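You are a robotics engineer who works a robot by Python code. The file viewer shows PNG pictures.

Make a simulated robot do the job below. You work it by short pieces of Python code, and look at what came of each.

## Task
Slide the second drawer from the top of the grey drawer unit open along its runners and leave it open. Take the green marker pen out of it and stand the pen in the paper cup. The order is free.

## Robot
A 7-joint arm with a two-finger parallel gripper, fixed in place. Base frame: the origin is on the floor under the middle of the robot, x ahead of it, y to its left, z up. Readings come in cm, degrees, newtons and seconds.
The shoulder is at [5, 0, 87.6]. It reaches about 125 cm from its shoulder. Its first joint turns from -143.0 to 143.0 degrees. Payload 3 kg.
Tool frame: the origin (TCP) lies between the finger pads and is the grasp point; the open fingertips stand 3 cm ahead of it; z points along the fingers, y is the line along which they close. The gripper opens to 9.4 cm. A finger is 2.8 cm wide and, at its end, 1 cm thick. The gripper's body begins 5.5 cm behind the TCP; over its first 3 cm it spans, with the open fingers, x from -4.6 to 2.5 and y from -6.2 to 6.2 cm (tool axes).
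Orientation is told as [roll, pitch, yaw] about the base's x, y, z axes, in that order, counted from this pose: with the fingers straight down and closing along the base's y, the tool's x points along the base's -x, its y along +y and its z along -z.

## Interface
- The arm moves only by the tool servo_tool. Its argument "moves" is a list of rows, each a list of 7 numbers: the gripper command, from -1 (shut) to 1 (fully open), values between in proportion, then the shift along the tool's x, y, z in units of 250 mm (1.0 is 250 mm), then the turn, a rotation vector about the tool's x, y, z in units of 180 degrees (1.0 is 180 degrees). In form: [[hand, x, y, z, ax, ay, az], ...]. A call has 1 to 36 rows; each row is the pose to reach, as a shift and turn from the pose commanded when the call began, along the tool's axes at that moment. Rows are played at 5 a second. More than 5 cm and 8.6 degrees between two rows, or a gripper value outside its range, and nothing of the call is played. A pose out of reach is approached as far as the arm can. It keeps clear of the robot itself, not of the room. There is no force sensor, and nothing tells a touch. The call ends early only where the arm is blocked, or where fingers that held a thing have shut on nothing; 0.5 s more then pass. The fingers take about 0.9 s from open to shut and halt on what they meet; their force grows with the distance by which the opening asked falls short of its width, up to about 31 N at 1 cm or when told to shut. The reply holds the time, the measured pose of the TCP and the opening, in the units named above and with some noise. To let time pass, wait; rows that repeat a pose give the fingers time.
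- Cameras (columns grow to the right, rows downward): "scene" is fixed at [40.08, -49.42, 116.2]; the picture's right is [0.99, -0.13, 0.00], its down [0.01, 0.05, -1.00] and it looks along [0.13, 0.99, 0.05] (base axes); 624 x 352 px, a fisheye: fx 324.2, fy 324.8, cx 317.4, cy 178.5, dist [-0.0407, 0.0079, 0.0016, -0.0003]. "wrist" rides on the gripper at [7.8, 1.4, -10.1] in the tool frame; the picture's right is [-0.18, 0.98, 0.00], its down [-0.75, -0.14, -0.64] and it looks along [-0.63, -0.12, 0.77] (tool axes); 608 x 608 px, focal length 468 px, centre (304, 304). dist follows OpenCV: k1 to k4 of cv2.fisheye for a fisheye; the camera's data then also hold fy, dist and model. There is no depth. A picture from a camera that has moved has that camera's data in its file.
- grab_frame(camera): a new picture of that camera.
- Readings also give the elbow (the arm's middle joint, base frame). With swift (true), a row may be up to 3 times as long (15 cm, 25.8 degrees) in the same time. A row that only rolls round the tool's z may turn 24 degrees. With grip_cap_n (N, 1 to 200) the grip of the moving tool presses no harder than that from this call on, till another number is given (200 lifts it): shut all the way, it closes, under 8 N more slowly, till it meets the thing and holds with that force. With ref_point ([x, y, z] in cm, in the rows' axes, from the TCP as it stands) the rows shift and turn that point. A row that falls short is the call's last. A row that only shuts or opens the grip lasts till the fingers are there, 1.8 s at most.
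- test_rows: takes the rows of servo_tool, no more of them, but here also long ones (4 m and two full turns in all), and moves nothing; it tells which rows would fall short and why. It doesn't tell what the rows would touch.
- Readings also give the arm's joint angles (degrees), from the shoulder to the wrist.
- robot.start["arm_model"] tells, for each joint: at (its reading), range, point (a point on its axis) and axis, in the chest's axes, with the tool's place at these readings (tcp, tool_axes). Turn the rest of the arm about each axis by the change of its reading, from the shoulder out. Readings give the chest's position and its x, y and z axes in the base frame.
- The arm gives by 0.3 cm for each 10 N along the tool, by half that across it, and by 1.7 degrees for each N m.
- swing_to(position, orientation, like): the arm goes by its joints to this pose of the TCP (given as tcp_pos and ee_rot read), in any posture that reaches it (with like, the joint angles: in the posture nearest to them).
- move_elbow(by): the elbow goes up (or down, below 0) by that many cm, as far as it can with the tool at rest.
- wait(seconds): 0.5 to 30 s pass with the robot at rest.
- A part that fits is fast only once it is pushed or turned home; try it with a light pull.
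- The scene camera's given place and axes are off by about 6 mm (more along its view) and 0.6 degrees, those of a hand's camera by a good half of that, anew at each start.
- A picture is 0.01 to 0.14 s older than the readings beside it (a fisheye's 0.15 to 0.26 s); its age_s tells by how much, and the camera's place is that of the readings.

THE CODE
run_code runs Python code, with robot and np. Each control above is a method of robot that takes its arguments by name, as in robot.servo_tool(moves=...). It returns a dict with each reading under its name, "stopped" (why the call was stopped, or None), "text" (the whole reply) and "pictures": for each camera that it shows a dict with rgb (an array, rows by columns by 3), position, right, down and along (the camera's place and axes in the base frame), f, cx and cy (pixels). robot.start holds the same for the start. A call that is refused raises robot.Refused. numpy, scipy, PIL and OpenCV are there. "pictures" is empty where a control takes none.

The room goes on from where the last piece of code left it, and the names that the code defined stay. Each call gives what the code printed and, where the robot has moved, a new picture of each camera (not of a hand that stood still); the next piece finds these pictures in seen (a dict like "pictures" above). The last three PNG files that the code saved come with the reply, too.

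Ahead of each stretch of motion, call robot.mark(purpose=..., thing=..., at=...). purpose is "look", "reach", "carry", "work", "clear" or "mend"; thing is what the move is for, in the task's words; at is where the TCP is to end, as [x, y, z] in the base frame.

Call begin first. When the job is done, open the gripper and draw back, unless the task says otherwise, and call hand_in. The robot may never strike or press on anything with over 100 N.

Request:
begin()

```text
The code runs in /workdir/runs/start0.
time_s: 0.0
tcp_pos: [58.4, 18.9, 125.16]
ee_rot: [0.1, 0.1, -0.1]
gripper_width: 9.41
joint angles: [-17.0, 6.9, -1.4, 14.1, 2.6, 34.4, 18.6]
elbow: [33.11, 10.31, 150.84]
chest position: [-0.01, 0.05, 96.05]
chest axes: [[1.0, 0.0, -0.0001], [0.0, 1.0, 0.0], [0.0001, 0.0, 1.0]]
at 0 s; pictures: scene, wrist
```

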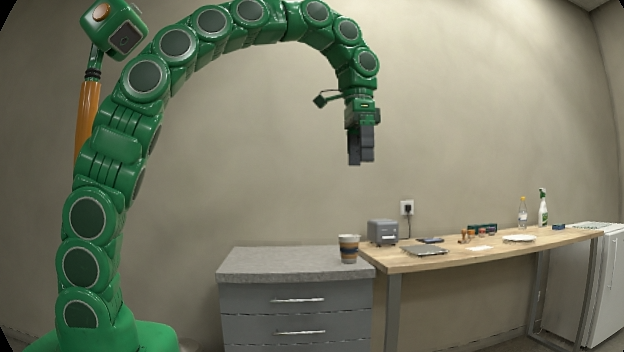

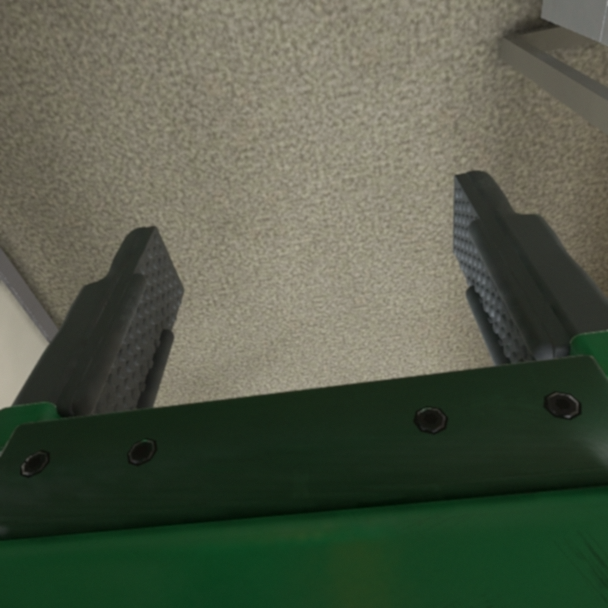

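```python
import cv2, pprint
from PIL import Image
s=robot.start
for k,v in s.items():
    if k!='pictures': print(k, v)
for c,p in s['pictures'].items():
    print(c,{k:v for k,v in p.items() if k!='rgb'})
p=robot.grab_frame(camera='scene')
print(p.keys())
im=p['pictures']['scene']['rgb']
Image.fromarray(im).resize((1872,1056),Image.LANCZOS).save('a.png')
Image.fromarray(im[200:352,200:420]).resize((1320,912),Image.LANCZOS).save('b.png')
```

```text
stopped None
text time_s: 0.0
tcp_pos: [58.4, 18.9, 125.16]
ee_rot: [0.1, 0.1, -0.1]
gripper_width: 9.41
joint angles: [-17.0, 6.9, -1.4, 14.1, 2.6, 34.4, 18.6]
elbow: [33.11, 10.31, 150.84]
chest position: [-0.01, 0.05, 96.05]
chest axes: [[1.0, 0.0, -0.0001], [0.0, 1.0, 0.0], [0.0001, 0.0, 1.0]]
time_s 0.0
tcp_pos [58.4, 18.9, 125.16]
ee_rot [0.1, 0.1, -0.1]
gripper_width 9.41
joint angles [-17.0, 6.9, -1.4, 14.1, 2.6, 34.4, 18.6]
elbow [33.11, 10.31, 150.84]
chest position [-0.01, 0.05, 96.05]
chest axes [[1.0, 0.0, -0.0001], [0.0, 1.0, 0.0], [0.0001, 0.0, 1.0]]
arm_model {'at': [-17.03, 6.88, -1.36, 14.05, 2.6, 34.37, 18.57], 'range': [[-141.0, 141.0], [-24.0, 37.0], [-36.0, 36.0], [-17.0, 37.0], [-164.0, 164.0], [-39.0, 39.0], [-172.0, 172.0]], 'point': [[4.99, 0.0, -8.48], [7.79, 0.85, 16.09], [13.25, 2.73, 31.4], [32.89, 10.19, 54.89], [40.44, 12.73, 56.75], [58.43, 18.77, 48.59], [58.43, 18.77, 42.59]], 'axis': [[0.0001, 0.0, -1.0], [-0.8784, 2.8685, 0.0001], [1.7895, 0.548, -0.7053], [-1.2337, 3.8009, -0.177], [0.9232, 0.3102, 0.2268], [-0.9556, 2.8437, 0.0], [-0.0001, 0.0, -1.0]], 'slides': [False, False, False, False, False, False, False], 'tcp': [58.42, 18.77, 29.09], 'tool_axes': [[-1.0, 0.0, 0.0001], [0.0, 1.0, 0.0], [-0.0001, 0.0, -1.0]]}
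scene {'position': array([ 40.08, -49.42, 116.2 ]), 'right': array([ 0.9917, -0.1287,  0.    ]), 'down': array([ 0.0062,  0.0477, -0.9988]), 'along': array([0.1285, 0.9905, 0.0481]), 'f': 324.2, 'cx': 317.4, 'cy': 178.5, 'fy': 324.8, 'dist': array([-0.0407,  0.0079,  0.0016, -0.0003]), 'model': 'fisheye', 'age_s': 0.179}
wrist {'position': array([ 50.79,  20.29, 135.24]), 'right': array([0.1843, 0.9829, 0.    ]), 'down': array([ 0.7532, -0.1413,  0.6425]), 'along': array([ 0.6315, -0.1184, -0.7662]), 'f': 468.4, 'cx': 304.0, 'cy': 304.0, 'age_s': 0.018}
dict_keys(['stopped', 'text', 'taken', 'pictures'])
at 0 s; pictures: a.png, b.png
```

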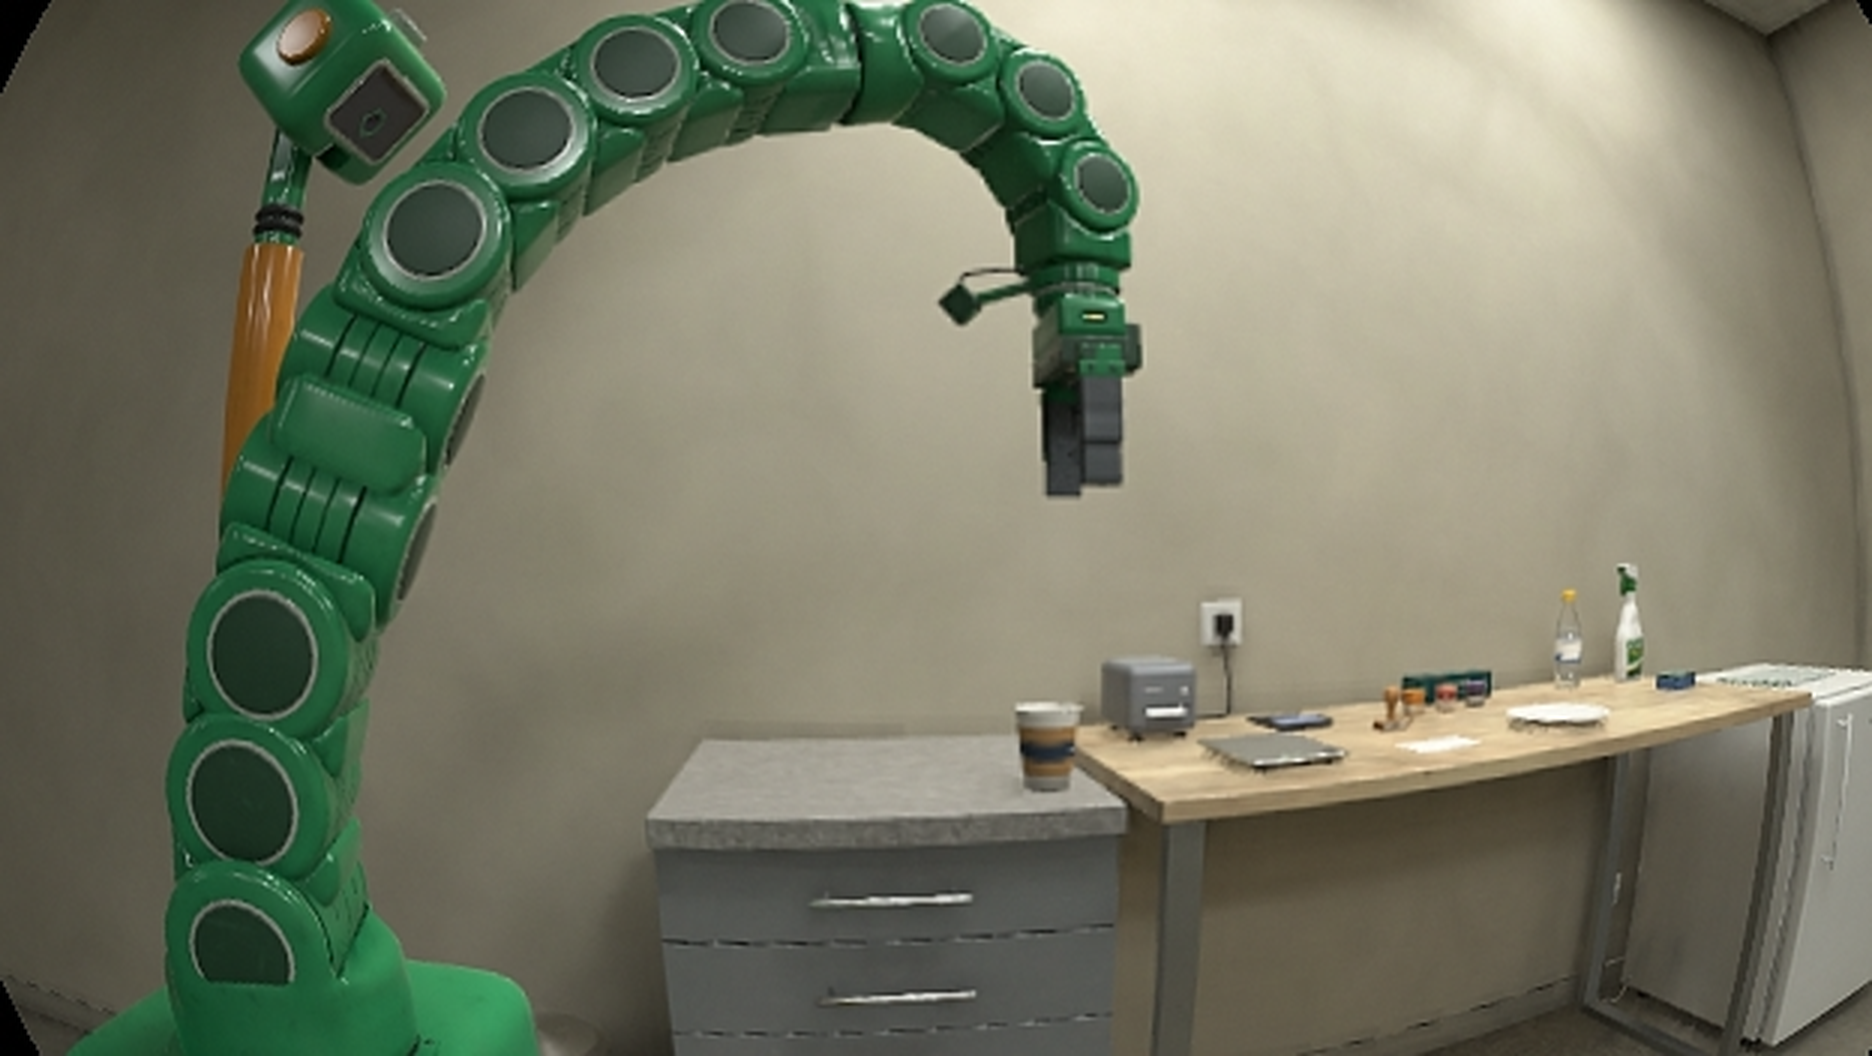

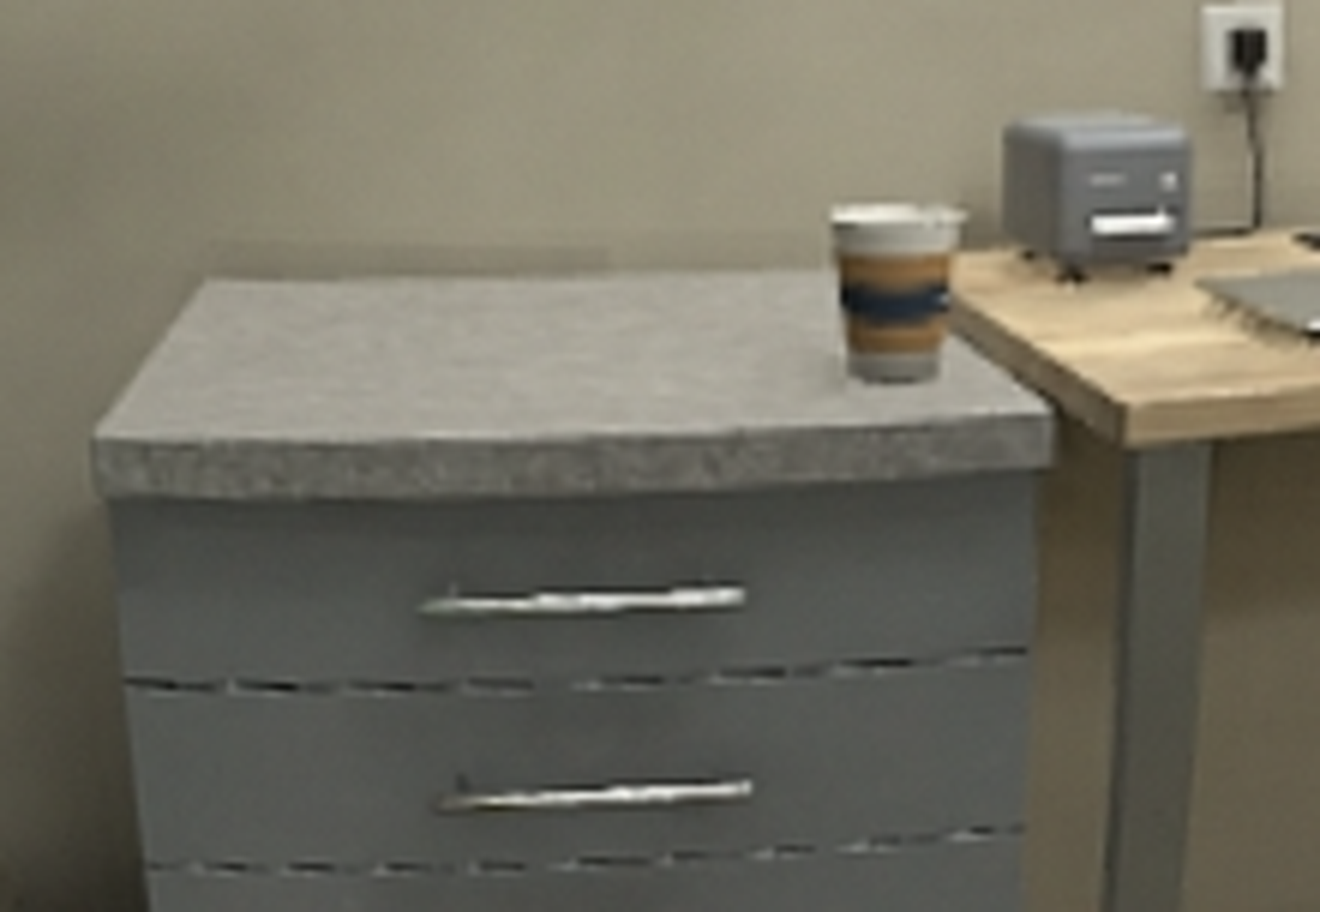

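```python
from scipy.spatial.transform import Rotation as Rot, Slerp
def ray(p,u,v):
    if p.get('model')=='fisheye':
        K=np.array([[p['f'],0,p['cx']],[0,p['fy'],p['cy']],[0,0,1.]])
        x,y=cv2.fisheye.undistortPoints(np.array([[[u,v]]],float),K,np.array(p['dist'],float))[0,0]
    else:
        x,y=(u-p['cx'])/p['f'],(v-p['cy'])/p['f']
    d=x*np.array(p['right'])+y*np.array(p['down'])+np.array(p['along'])
    return np.array(p['position'],float),d/np.linalg.norm(d)
def hit(p,u,v,ax,val):
    o,d=ray(p,u,v); return o+d*(val-o[ax])/d[ax]
def proj(p,X):
    X=np.atleast_2d(np.array(X,float))-p['position']
    c=np.stack([X@p['right'],X@p['down'],X@p['along']],1)
    if p.get('model')=='fisheye':
        r=np.hypot(c[:,0],c[:,1]); th=np.arctan2(r,c[:,2]); k=p['dist']
        td=th*(1+k[0]*th**2+k[1]*th**4+k[2]*th**6+k[3]*th**8)
        return np.stack([p['cx']+p['f']*td*c[:,0]/r,p['cy']+p['fy']*td*c[:,1]/r],1)
    return np.stack([p['cx']+p['f']*c[:,0]/c[:,2],p['cy']+p['f']*c[:,1]/c[:,2]],1)
def tri(*rs):
    A=np.zeros((3,3));b=np.zeros(3)
    for o,d in rs:
        M=np.eye(3)-np.outer(d,d);A+=M;b+=M@o
    X=np.linalg.solve(A,b)
    return X,[float(np.linalg.norm(np.cross(X-o,d))) for o,d in rs]
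def avg(cam,n=6):
    ps=[robot.grab_frame(camera=cam)['pictures'][cam] for _ in range(n)]
    p=dict(ps[-1]); p['rgb']=np.mean([q['rgb'].astype(float) for q in ps],0).round().astype(np.uint8)
    for k in ('position','right','down','along'): p[k]=np.mean([q[k] for q in ps],0)
    return p
def crop(p,u0,v0,u1,v1,k,name,gain=1):
    im=np.clip(p['rgb'][v0:v1,u0:u1].astype(float)*gain,0,255).astype(np.uint8)
    im=cv2.resize(im,None,fx=k,fy=k,interpolation=cv2.INTER_CUBIC)
    st=10 if k>=5 else (20 if k>=3 else 50)
    for u in range((u0//st+1)*st,u1,st):
        x=int((u-u0+.5)*k); cv2.line(im,(x,0),(x,8),(255,255,0),1); cv2.putText(im,str(u),(x-12,20),0,.4,(255,255,0),1)
    for v in range((v0//st+1)*st,v1,st):
        y=int((v-v0+.5)*k); cv2.line(im,(0,y),(8,y),(255,255,0),1); cv2.putText(im,str(v),(10,y+4),0,.4,(255,255,0),1)
    Image.fromarray(im).save(name)
np.set_printoptions(precision=2,suppress=True)
S0=avg('scene'); W0=avg('wrist')
crop(W0,470,0,608,138,7,'a.png',1.5)
crop(S0,210,225,410,352,7,'b.png',1.2)
for uv in [(500,38),(500,58),(541,17),(607,47)]: print(uv,hit(W0,*uv,2,0))
for n,uv in dict(leg=(385,350),leg2=(398,350),FL=(215.5,272.5),FR=(375.3,268),BL=(234,246),h2l=(272,333.5),h2r=(325,331),h1l=(269.5,301),h1r=(324,299),cupb=(348.5,263),cupt=(349.5,235),body=(370,350)).items():
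    print(n,[hit(S0,*uv,1,y) for y in (55,60,65,70)])
```

```text
(500, 38) [84.37 64.9   0.  ]
(500, 58) [89.15 65.27  0.  ]
(541, 17) [81.48 74.57  0.  ]
(607, 47) [91.58 92.21  0.  ]
leg [array([78.97, 55.  , 57.71]), array([80.84, 60.  , 54.91]), array([82.7, 65. , 52.1]), array([84.56, 70.  , 49.3 ])]
leg2 [array([84.28, 55.  , 56.82]), array([86.4 , 60.  , 53.98]), array([88.52, 65.  , 51.13]), array([90.63, 70.  , 48.29])]
FL [array([19.72, 55.  , 90.07]), array([18.75, 60.  , 88.81]), array([17.77, 65.  , 87.56]), array([16.8 , 70.  , 86.31])]
FR [array([73.63, 55.  , 90.76]), array([75.23, 60.  , 89.54]), array([76.84, 65.  , 88.33]), array([78.44, 70.  , 87.11])]
BL [array([26.34, 55.  , 99.22]), array([25.68, 60.  , 98.4 ]), array([25.02, 65.  , 97.59]), array([24.36, 70.  , 96.78])]
h2l [array([37.9 , 55.  , 67.98]), array([37.8 , 60.  , 65.67]), array([37.69, 65.  , 63.36]), array([37.59, 70.  , 61.05])]
h2r [array([56.29, 55.  , 68.31]), array([57.07, 60.  , 66.02]), array([57.84, 65.  , 63.72]), array([58.62, 70.  , 61.43])]
h1l [array([37.52, 55.  , 80.35]), array([37.4 , 60.  , 78.64]), array([37.28, 65.  , 76.92]), array([37.15, 70.  , 75.2 ])]
h1r [array([55.87, 55.  , 80.63]), array([56.63, 60.  , 78.92]), array([57.39, 65.  , 77.22]), array([58.14, 70.  , 75.51])]
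cupb [array([64.13, 55.  , 93.06]), array([65.28, 60.  , 91.95]), array([66.43, 65.  , 90.85]), array([67.58, 70.  , 89.74])]
cupt [array([ 64.36,  55.  , 102.61]), array([ 65.52,  60.  , 101.96]), array([ 66.69,  65.  , 101.31]), array([ 67.85,  70.  , 100.66])]
body [array([73.07, 55.  , 58.59]), array([74.65, 60.  , 55.83]), array([76.22, 65.  , 53.07]), array([77.8 , 70.  , 50.31])]
at 0 s; pictures: a.png, b.png
```

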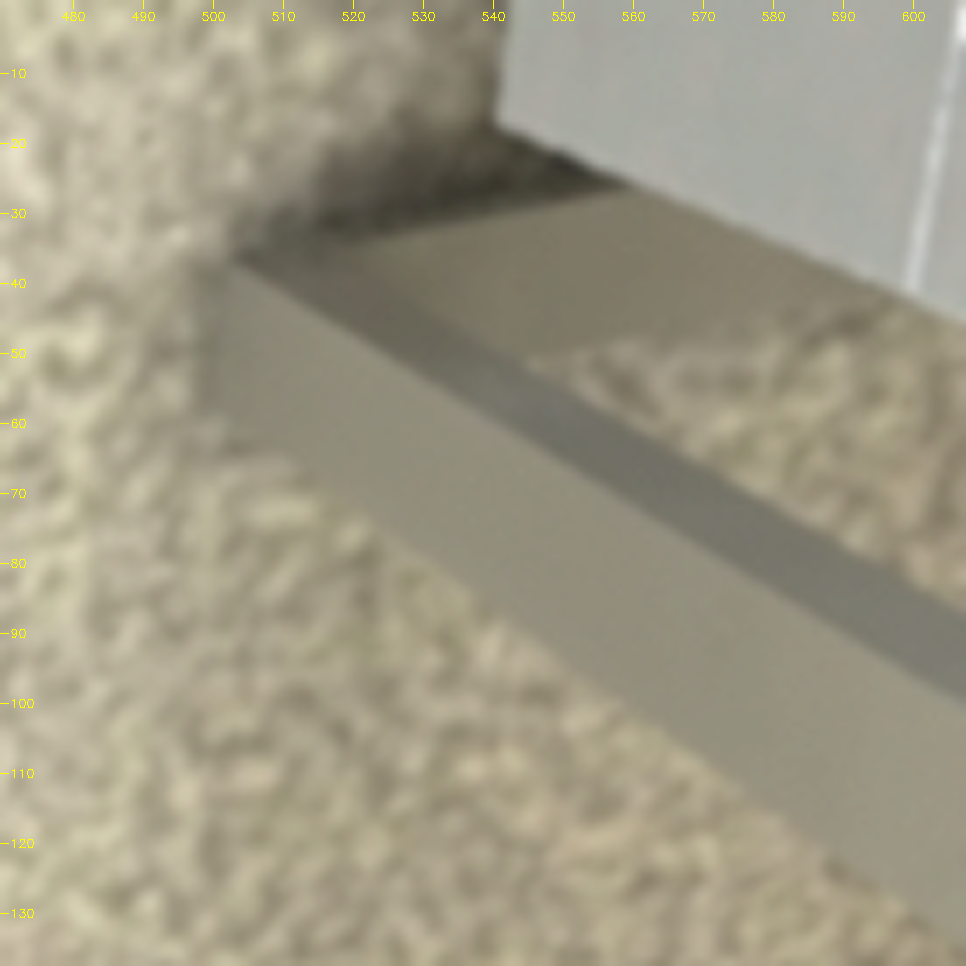

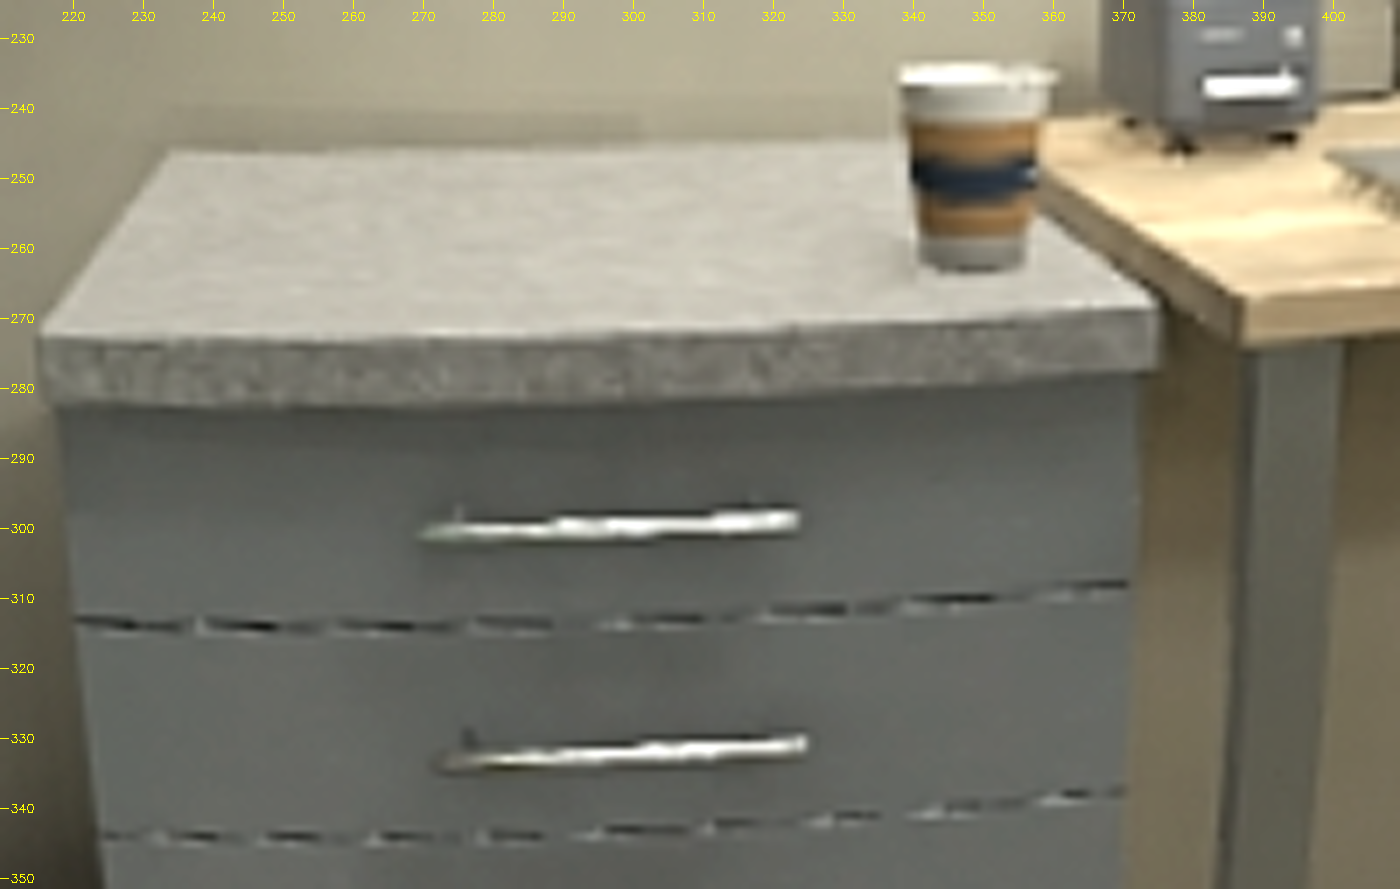

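```python
R0=np.diag([-1.,1,-1])
def Rrpy(r,p,y): return Rot.from_euler('xyz',[r,p,y],degrees=True).as_matrix()@R0
def rpy(R): return Rot.from_matrix(R@R0.T).as_euler('xyz',degrees=True)
cmd={'p':np.array([58.41,18.85,125.15]),'R':Rrpy(0,0,0),'g':1.0}
def g_of(w): return float(np.clip(w/9.4*2-1,-1,1))
def row(p,R,g,base=None):
    b=base or cmd
    return [float(g)]+list(b['R'].T@(np.array(p,float)-b['p'])/25)+list(Rot.from_matrix(b['R'].T@R).as_rotvec()/np.pi)
def test(poses):
    r=robot.test_rows(moves=[row(p,R,cmd['g']) for p,R in poses]); return r
for roll in (45,60,75,90):
    R=Rrpy(roll,0,0); H=np.array([47.7,62,64.5])
    r=test([(H-15*R[:,2],R),(H,R),(H+[0,-20,0],R),(H+[0,-30,0],R),(H+[0,-38,0],R),(H+[0,-38,0]-5*R[:,2],R)])
    print(roll,r['text'])
print(r.keys())
```

```text
45 every row is in reach
60 every row is in reach
75 every row is in reach
90 every row is in reach
dict_keys(['stopped', 'text', 'every row is in reach', 'pictures'])
at 0 s; pictures: scene, wrist
```

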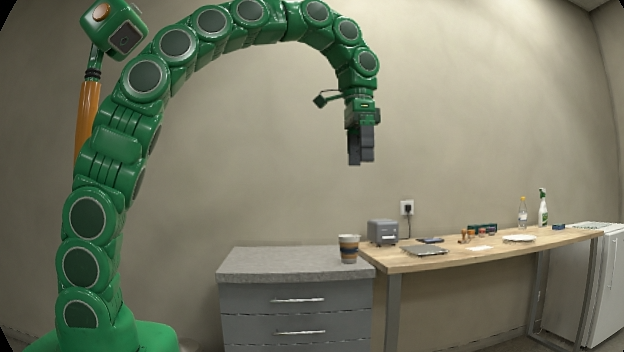

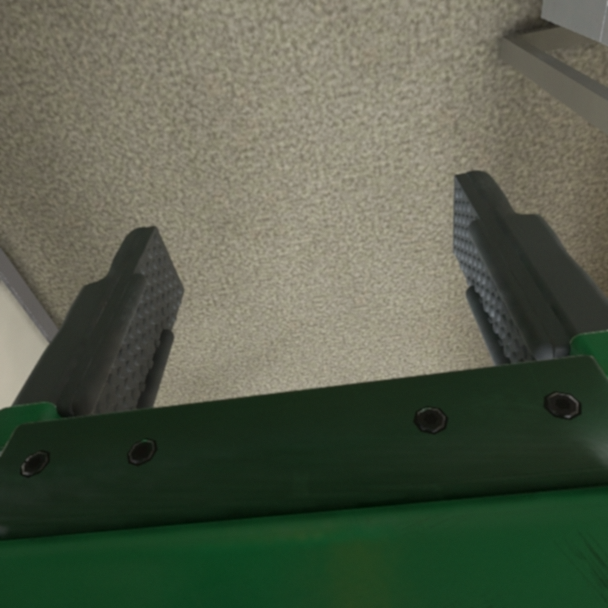

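```python
from scipy.interpolate import CubicSpline, PchipInterpolator
from scipy.spatial.transform import RotationSpline
def plan(wps,vmax=4.2,wmax=7.8,ramp=3):
    # wps: list of (p,R,g); smooth path from cmd through them
    P=[cmd['p']]+[np.array(w[0],float) for w in wps]; Rs=[cmd['R']]+[w[1] for w in wps]; G=[cmd['g']]+[w[2] for w in wps]
    t=[0]
    for i in range(1,len(P)):
        t.append(t[-1]+max(np.linalg.norm(P[i]-P[i-1])/vmax,np.degrees(Rot.from_matrix(Rs[i-1].T@Rs[i]).magnitude())/wmax,1e-3))
    t=np.array(t); 
    fp=PchipInterpolator(t,np.array(P)); fr=Slerp(t,Rot.from_matrix(Rs))
    tt=np.linspace(0,t[-1],600); pp=fp(tt); rr=fr(tt)
    c=np.maximum(np.linalg.norm(np.diff(pp,axis=0),axis=1)/vmax,np.degrees((rr[:-1].inv()*rr[1:]).magnitude())/wmax)
    c=np.r_[0,np.cumsum(c+1e-9)]
    n=1
    while True:
        w=np.array([min(1,(i+1)/ramp,(n-i)/ramp) for i in range(n)])
        if w.sum()>=c[-1]: break
        n+=1
    ts=np.clip(np.interp(np.cumsum(w)/w.sum()*c[-1],c,tt),0,t[-1])
    return [(fp(x),fr(x).as_matrix(),float(np.interp(x,t,G))) for x in ts]
def play(path,**kw):
    global last
    assert len(path)<=36,len(path)
    r=robot.servo_tool(moves=[row(*q) for q in path],**kw); last=r
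    cmd['p'],cmd['R'],cmd['g']=np.array(path[-1][0],float),path[-1][1],path[-1][2]
    print(r['text'].split('chest position')[0]); print('stopped:',r['stopped'],'rows',len(path))
    print('cmd',cmd['p'],rpy(cmd['R']),'err',np.array(r['tcp_pos'])-cmd['p'],np.degrees(Rot.from_matrix(Rrpy(*r['ee_rot'])@cmd['R'].T).as_rotvec()))
    return r
def check(path):
    r=robot.test_rows(moves=[row(*q) for q in path]); print(len(path),r['text']); return 'every row is in reach' in r['text']
Rh=Rrpy(70,0,0)
mid=([53.0,33,99],Rrpy(52,0,0),0.6)
pre=([47.7,49,69.3],Rh,g_of(4.5))
if check(plan([mid,pre])):
    robot.mark(purpose='reach',thing='handle of the second drawer',at=[47.7,62,64.5])
    play(plan([mid]))
    W1=avg('wrist',4); crop(W1,0,0,608,608,2,'a.png')
```

```text
18 every row is in reach
time_s: 2.5
tcp_pos: [53.03, 32.98, 98.99]
ee_rot: [51.9, 0.3, 0.1]
gripper_width: 7.52
joint angles: [-25.9, 7.4, 27.3, 29.4, 5.6, 9.8, -6.1]
elbow: [41.35, -4.62, 129.87]
joints allow a turn about the tool's z of: [220.0, -180.0]

stopped: None rows 10
cmd [53. 33. 99.] [52.  0.  0.] err [ 0.03 -0.02 -0.01] [-0.1  0.3  0.1]
at 2 s; pictures: scene, wrist, a.png
```

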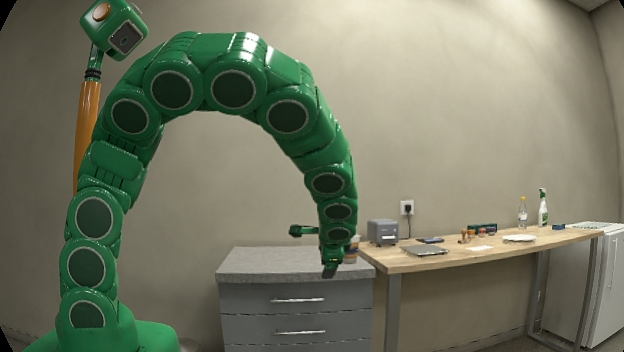

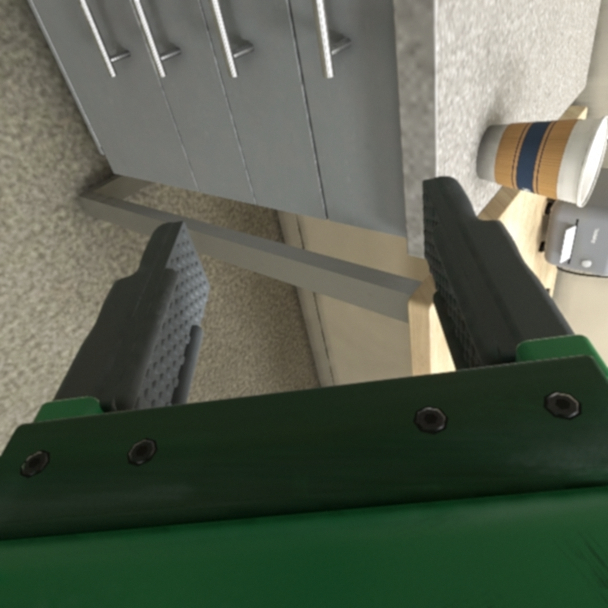

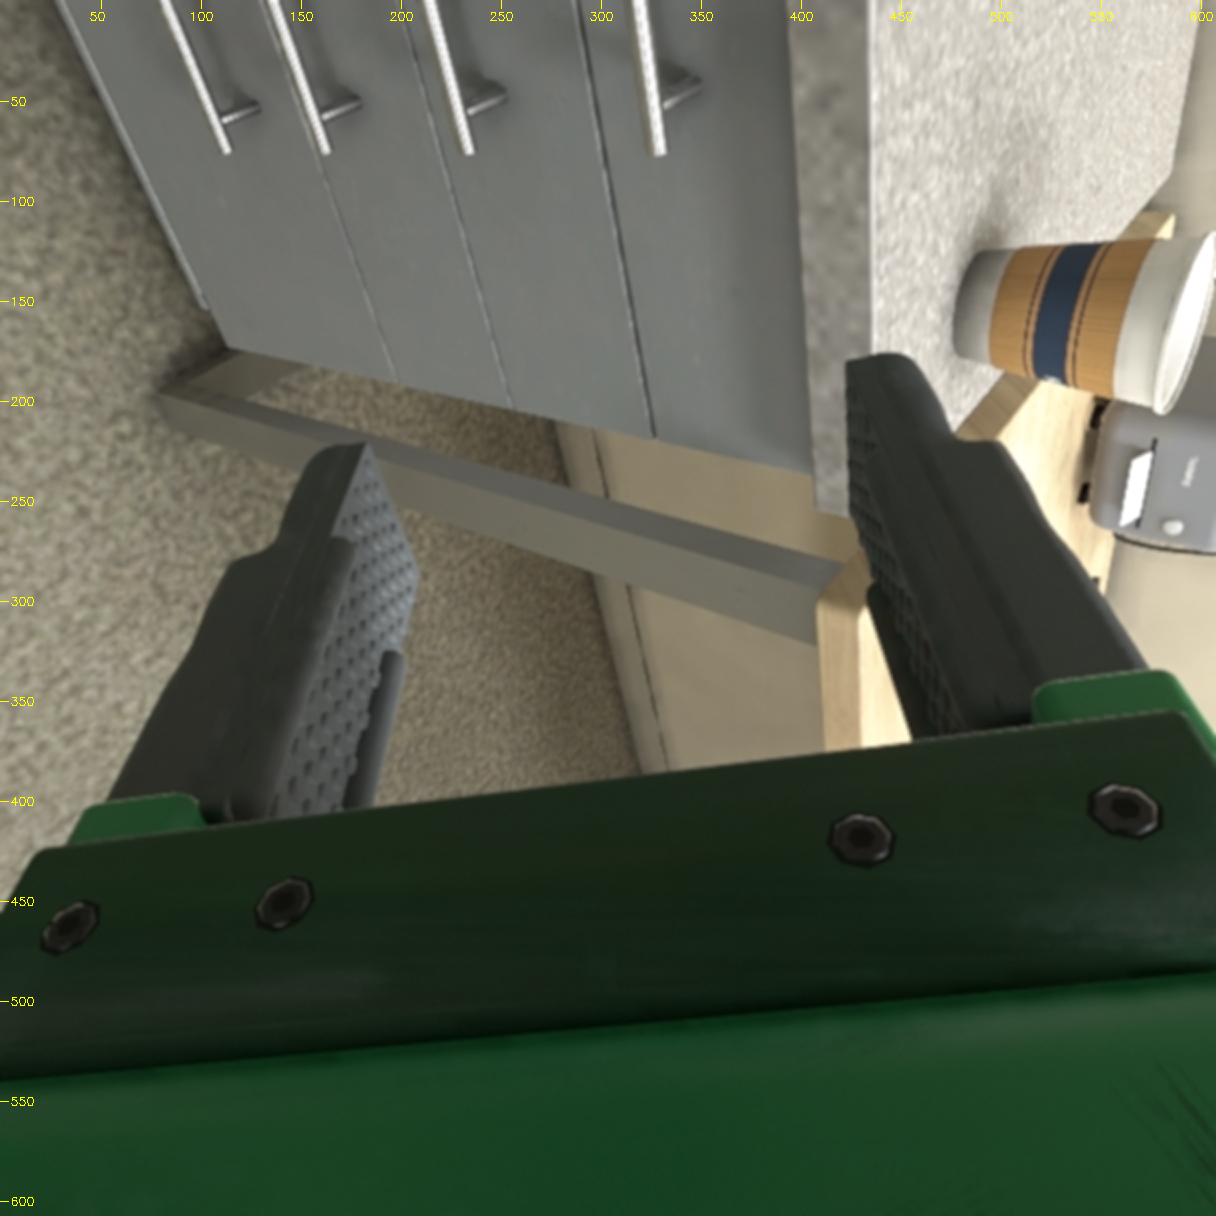

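```python
pairs=dict(h1r=((323.8,298.7),(329.5,77.5)),h2r=((324.8,330.8),(234,77)),g12=((371,307.8),(327,218.5)),g23=((370.3,337.3),(255.5,204)),topund=((375.2,277.3),(408,255)),cupR=((360.6,235.2),(581,206)),cupL=((337.8,235.3),(606,115)),cupbR=((356,261),(484,180)),cupbL=((341,261),(495,124.5)))
for n,(a,b) in pairs.items(): print(n,tri(ray(S0,*a),ray(W1,*b)))
print('corner',tri(ray(W0,540,17.5),ray(W1,113,173)))
print('g45',tri(ray(W0,599.3,41),ray(W1,198.5,191)))
print('legfoot',tri(ray(W0,501,36.5),ray(W1,79,196)))
crop(W1,130,0,380,125,5,'a.png'); crop(W1,458,90,608,240,7,'b.png')
```

```text
h1r (array([56.81, 61.94, 78.37]), [0.04034082476427078, 0.04034082476426799])
h2r (array([57.28, 62.89, 64.75]), [0.1661035356409582, 0.1661035356409735])
g12 (array([75.88, 66.59, 71.33]), [0.41941682671139596, 0.419416826711394])
g23 (array([76.22, 66.67, 58.07]), [0.3935100413140079, 0.3935100413139899])
topund (array([76.35, 64.01, 84.52]), [0.46636085845991765, 0.466360858459925])
cupR (array([73.6 , 75.41, 98.92]), [0.8080626484766538, 0.8080626484766278])
cupL (array([64.37, 75.85, 99.22]), [0.6936547894139968, 0.6936547894140256])
cupbR (array([71.05, 73.04, 89.23]), [0.5691077680277016, 0.5691077680277028])
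cupbL (array([65.22, 73.89, 89.51]), [0.3853753180290595, 0.3853753180290389])
corner (array([78.69, 69.71, 12.14]), [0.23638779313076103, 0.23638779313076072])
g45 (array([77.76, 68.88, 41.31]), [0.2131357500166856, 0.21313575001667817])
legfoot (array([84.13, 65.67, -0.63]), [0.340352586775462, 0.3403525867754824])
at 2 s; pictures: a.png, b.png
```

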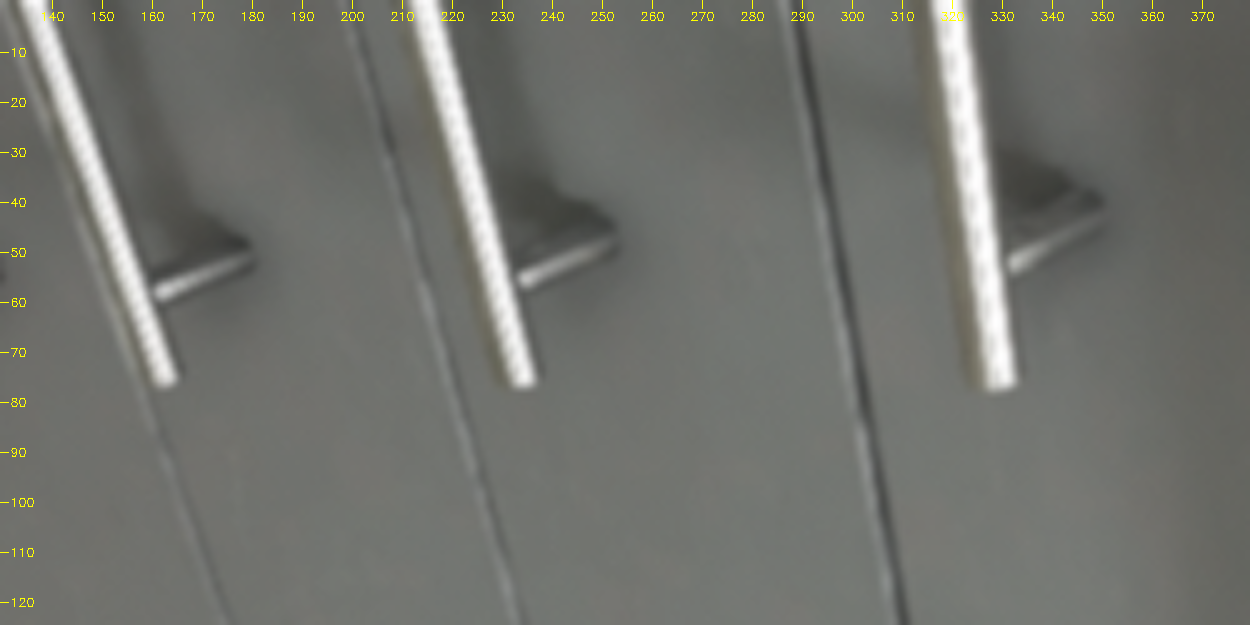

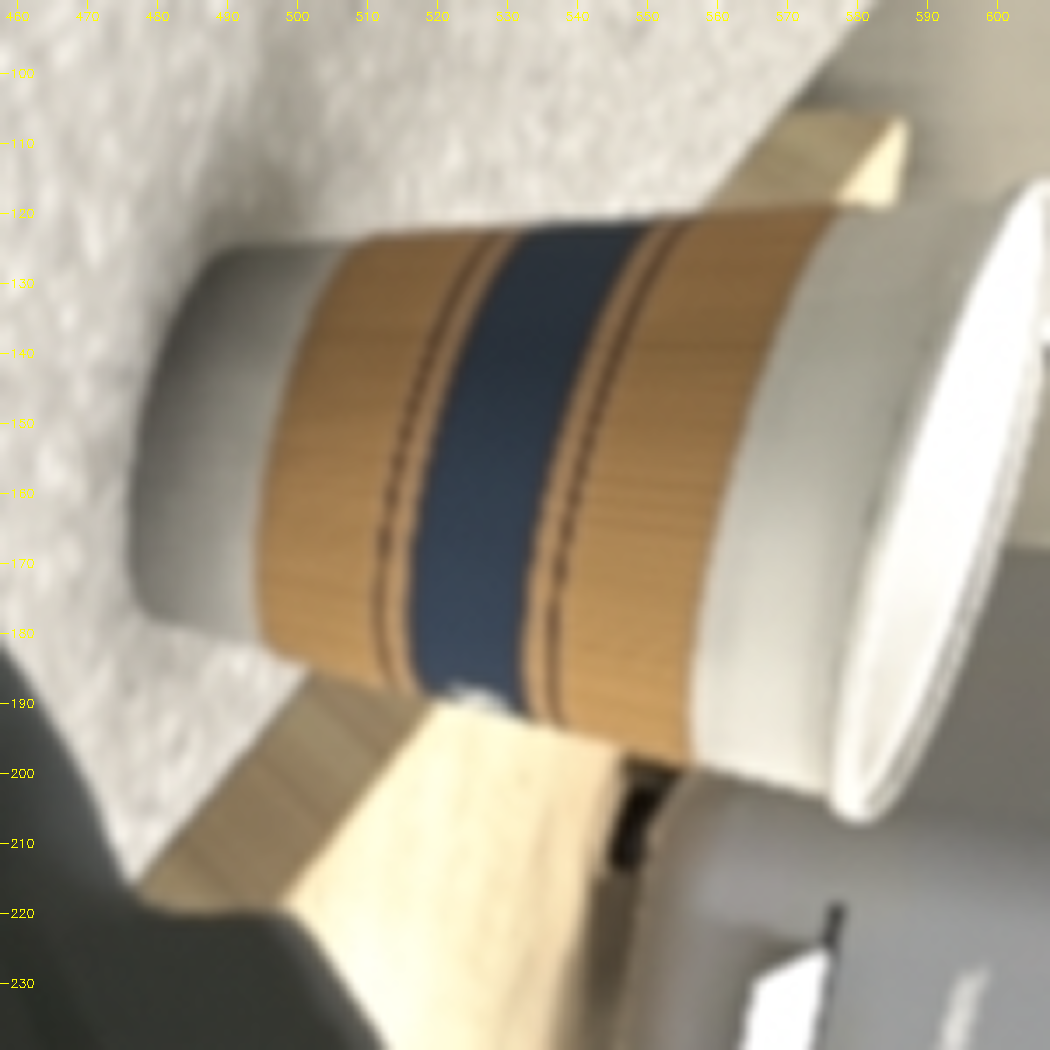

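```python
pre=([47.6,52,68.4],Rh,g_of(4.5))
path=plan([([48.3,46.5,73],Rrpy(68,0,0),g_of(4.9)),pre])
if check(path):
    play(path)
    W2=avg('wrist',4); crop(W2,0,0,608,450,2,'a.png')
```

```text
11 every row is in reach
time_s: 5.3
tcp_pos: [47.48, 51.88, 68.62]
ee_rot: [69.8, 0.1, -0.2]
gripper_width: 4.55
joint angles: [-52.5, 23.3, 29.6, 25.9, 86.4, 17.5, -92.0]
elbow: [47.88, 17.84, 101.6]
joints allow a turn about the tool's z of: [260.0, -80.0]

stopped: None rows 11
cmd [47.6 52.  68.4] [70.  0.  0.] err [-0.12 -0.12  0.22] [-0.2  0.1 -0.2]
at 5 s; pictures: scene, wrist, a.png
```

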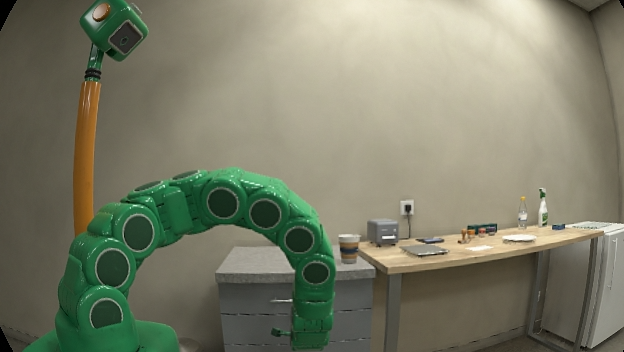

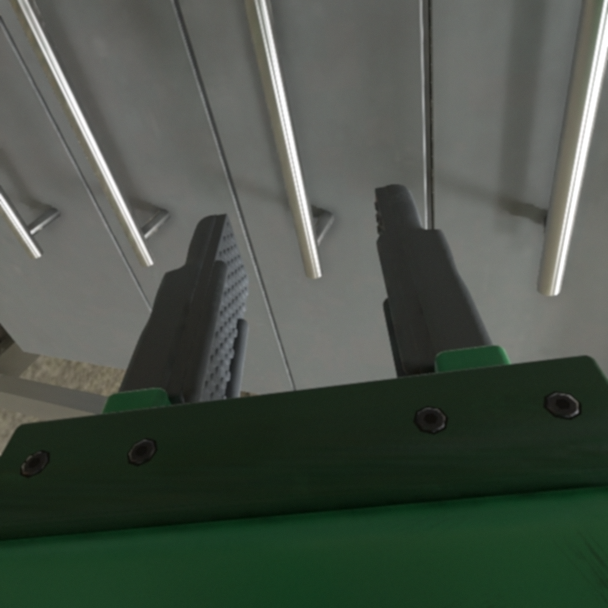

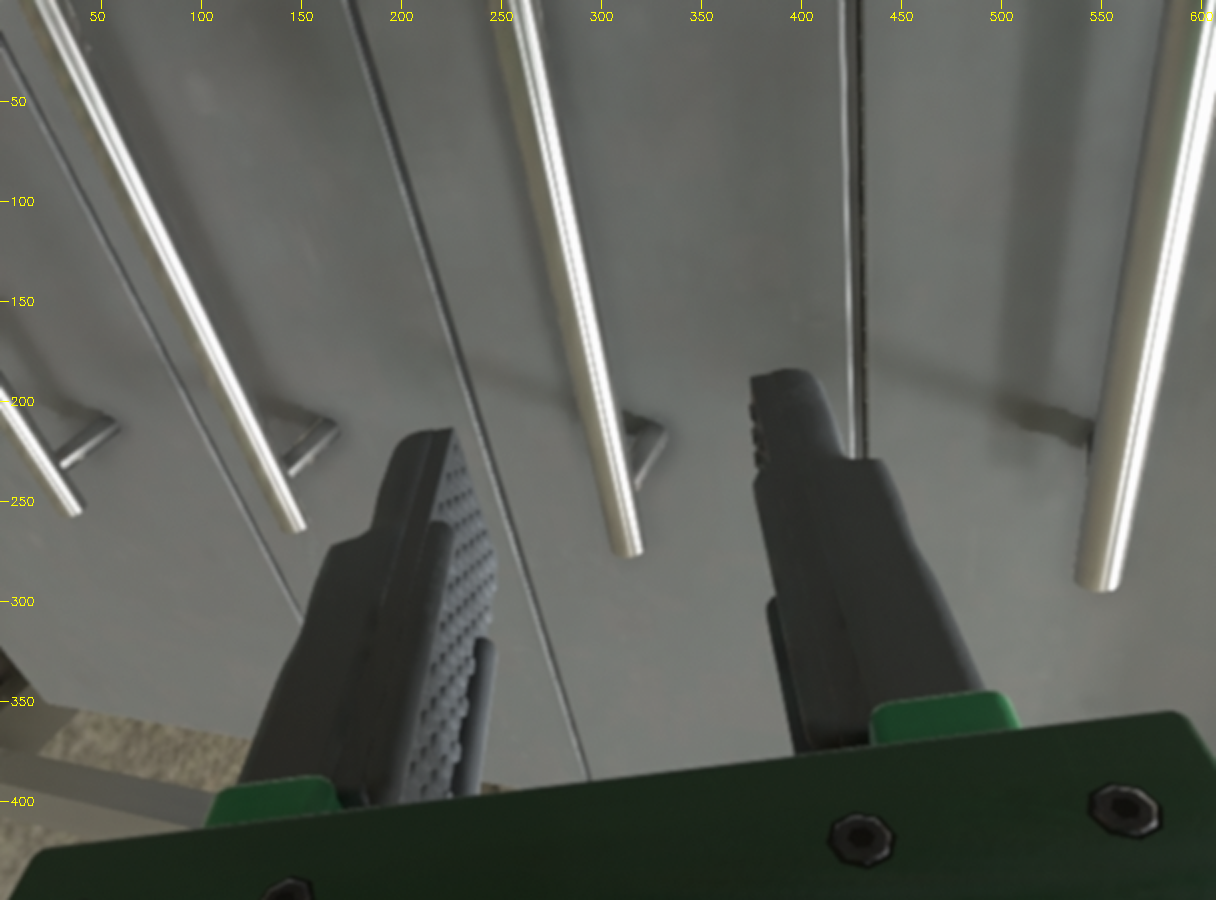

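```python
pr=dict(h1=((328,76),(548,290)),h2=((232.6,76),(313,274.5)),h3=((161.3,76),(146,263)),h4=((112,75.5),(36,255)),
 post2=((250.5,46),(326,215)),post3=((178.5,50),(164,212)))
for n,(a,b) in pr.items(): print(n,tri(ray(W1,*a),ray(W2,*b)))
def line_plane(p,a,b):
    o,d1=ray(p,*a);_,d2=ray(p,*b);n=np.cross(d1,d2);return o,n/np.linalg.norm(n)
# horizontal lines -> yaw of the front
for nm,p,a,b,z in [('W1 gap12',W1,(289,0),(327,218),71.3),('W1 h2',W1,(214.3,0),(232.6,76),64.5),('W1 gap23',W1,(199.5,0),(255.5,204),58),('W1 top',W1,(434,0),(435.5,175),88),('W2 gap23',W2,(173,0),(294.5,388),58),('W2 h3',W2,(18,0),(146,263),51),('W2 h2',W2,(256.5,0),(313,274.5),64.3)]:
    A=hit(p,*a,2,z);B=hit(p,*b,2,z);print(nm,A,B,np.degrees(np.arctan2(B[1]-A[1],B[0]-A[0])))
# check of the camera against the finger tips
Rm=Rrpy(*last['ee_rot']);pm=np.array(last['tcp_pos'])
for sy in(-1,1):
    print([proj(W2,pm+Rm@np.array([sx,sy*2.275,3]))[0] for sx in (1.4,-1.4)])
print(Rm.T@(W2['position']-pm),Rm.T@W2['along'])
```

```text
h1 (array([57.58, 64.96, 75.87]), [0.0321712615055332, 0.03217126150552973])
h2 (array([57.66, 64.99, 62.2 ]), [0.030201124857362517, 0.030201124857349788])
h3 (array([57.77, 65.1 , 48.37]), [0.034470464630084005, 0.03447046463008704])
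h4 (array([57.75, 65.1 , 36.41]), [0.06255613299910674, 0.06255613299909786])
post2 (array([55.59, 68.91, 62.16]), [0.03844991870232889, 0.03844991870235934])
post3 (array([55.75, 69.17, 48.28]), [0.0521139719462766, 0.05211397194626066])
W1 gap12 [51.18 66.46 71.3 ] [75.3  66.31 71.3 ] -0.3547929533764427
W1 h2 [49.97 63.17 64.5 ] [57.02 62.92 64.5 ] -2.0170997124865626
W1 gap23 [50.26 66.8  58.  ] [75.8  66.55 58.  ] -0.5546216521870065
W1 top [51.72 63.11 88.  ] [65.5  63.04 88.  ] -0.2914519231518047
W2 gap23 [41.73 65.2  58.  ] [70.52 65.22 58.  ] 0.03749258510426541
W2 h3 [40.37 62.93 51.  ] [55.86 62.8  51.  ] -0.4901905625429359
W2 h2 [41.83 61.17 64.3 ] [54.27 60.86 64.3 ] -1.4590385958103926
[array([228.07, 204.62]), array([251.19, 276.31])]
[array([375.55, 179.28]), array([382.85, 256.28])]
[  7.79   1.31 -10.06] [-0.63 -0.12  0.77]
at 5 s; pictures: none, as the robot has not moved
```

```python
H=np.array([47.7,65.0,62.2]); G=H-1.0*Rh[:,2]
robot.mark(purpose='reach',thing='handle of the second drawer',at=list(G))
path=plan([(G-5*Rh[:,2],Rh,g_of(3.8)),(G,Rh,g_of(3.8))],vmax=2.6)
if check(path):
    play(path)
    W3=avg('wrist',4)
    q=dict(W3);q['rgb']=W3['rgb'].copy()
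    for x in np.arange(44,58,1.0):
        u,v=proj(W3,[x,65,62.2])[0]; cv2.circle(q['rgb'],(int(round(u)),int(round(v))),1,(255,0,0),-1)
    crop(q,0,0,608,450,2,'a.png')
```

```text
8 every row is in reach
time_s: 7.3
tcp_pos: [47.53, 64.09, 62.79]
ee_rot: [70.1, 0.2, 0.1]
gripper_width: 3.98
joint angles: [-68.1, 27.9, 24.2, 20.2, 103.8, 20.6, -77.1]
elbow: [43.06, 32.91, 96.33]
joints allow a turn about the tool's z of: [250.0, -100.0]

stopped: None rows 8
cmd [47.7  64.06 62.54] [70.  0.  0.] err [-0.17  0.03  0.25] [0.1 0.2 0.1]
at 7 s; pictures: scene, wrist, a.png
```

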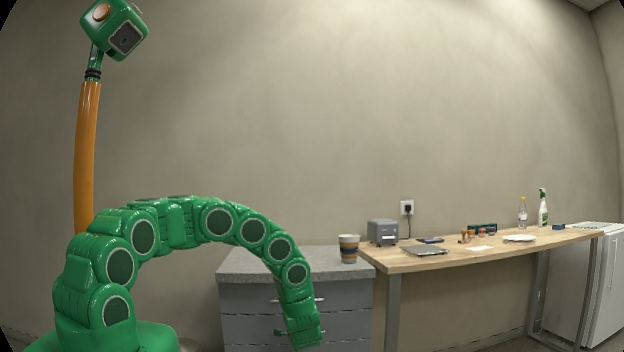

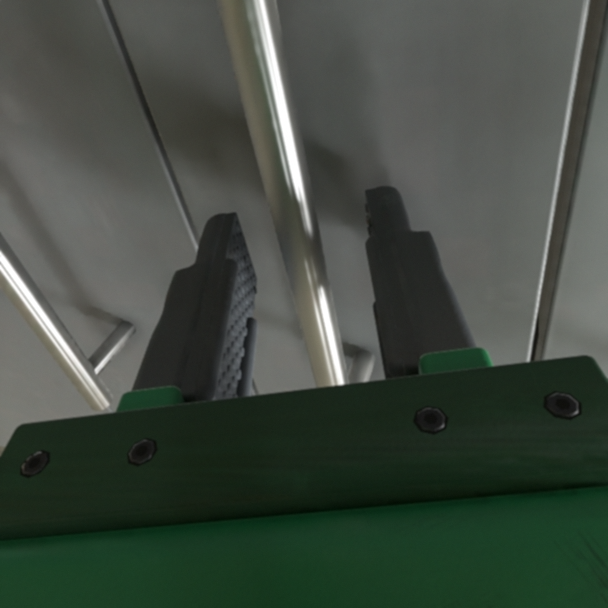

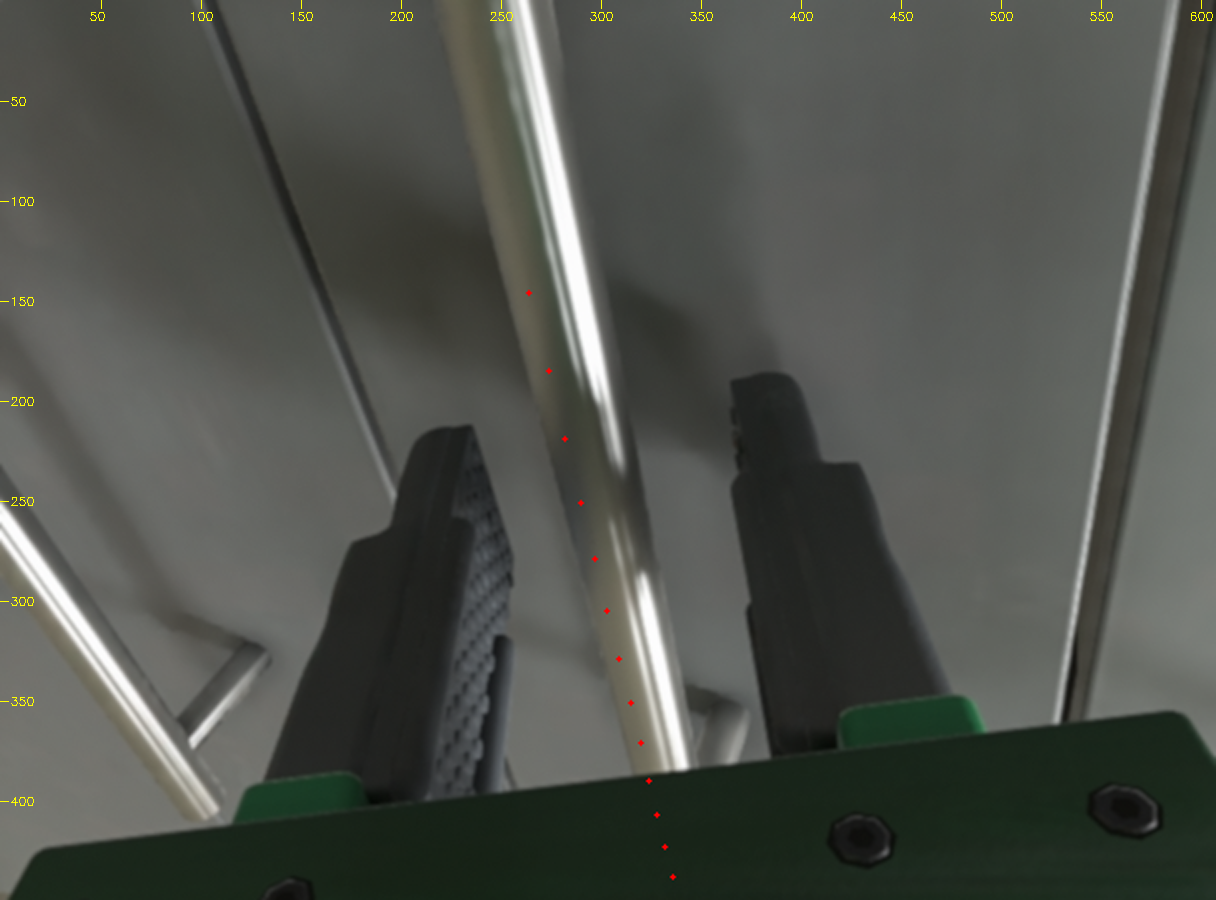

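```python
E=G+np.array([0,-28,0.15])
robot.mark(purpose='work',thing='second drawer',at=list(E))
cmd['g']=-1
path=[(G+[0,0,0],Rh,-1)]+plan([(E,Rh,-1)],vmax=2.2,ramp=4)
if check(path):
    play(path,grip_cap_n=26)
    W4=avg('wrist',4);S4=avg('scene',4)
    crop(S4,130,200,430,352,5,'a.png',1.3)
```

```text
17 every row is in reach
time_s: 12.1
tcp_pos: [47.6, 36.12, 62.8]
ee_rot: [70.3, 0.1, 0.2]
gripper_width: 1.17
joint angles: [-33.1, 26.1, 28.7, 27.1, 70.9, 18.9, -98.3]
elbow: [50.69, 3.42, 95.61]
joints allow a turn about the tool's z of: [270.0, -80.0]

stopped: None rows 17
cmd [47.7  36.06 62.69] [70.  0.  0.] err [-0.1   0.06  0.11] [0.3 0.1 0.2]
at 12 s; pictures: scene, wrist, a.png
```

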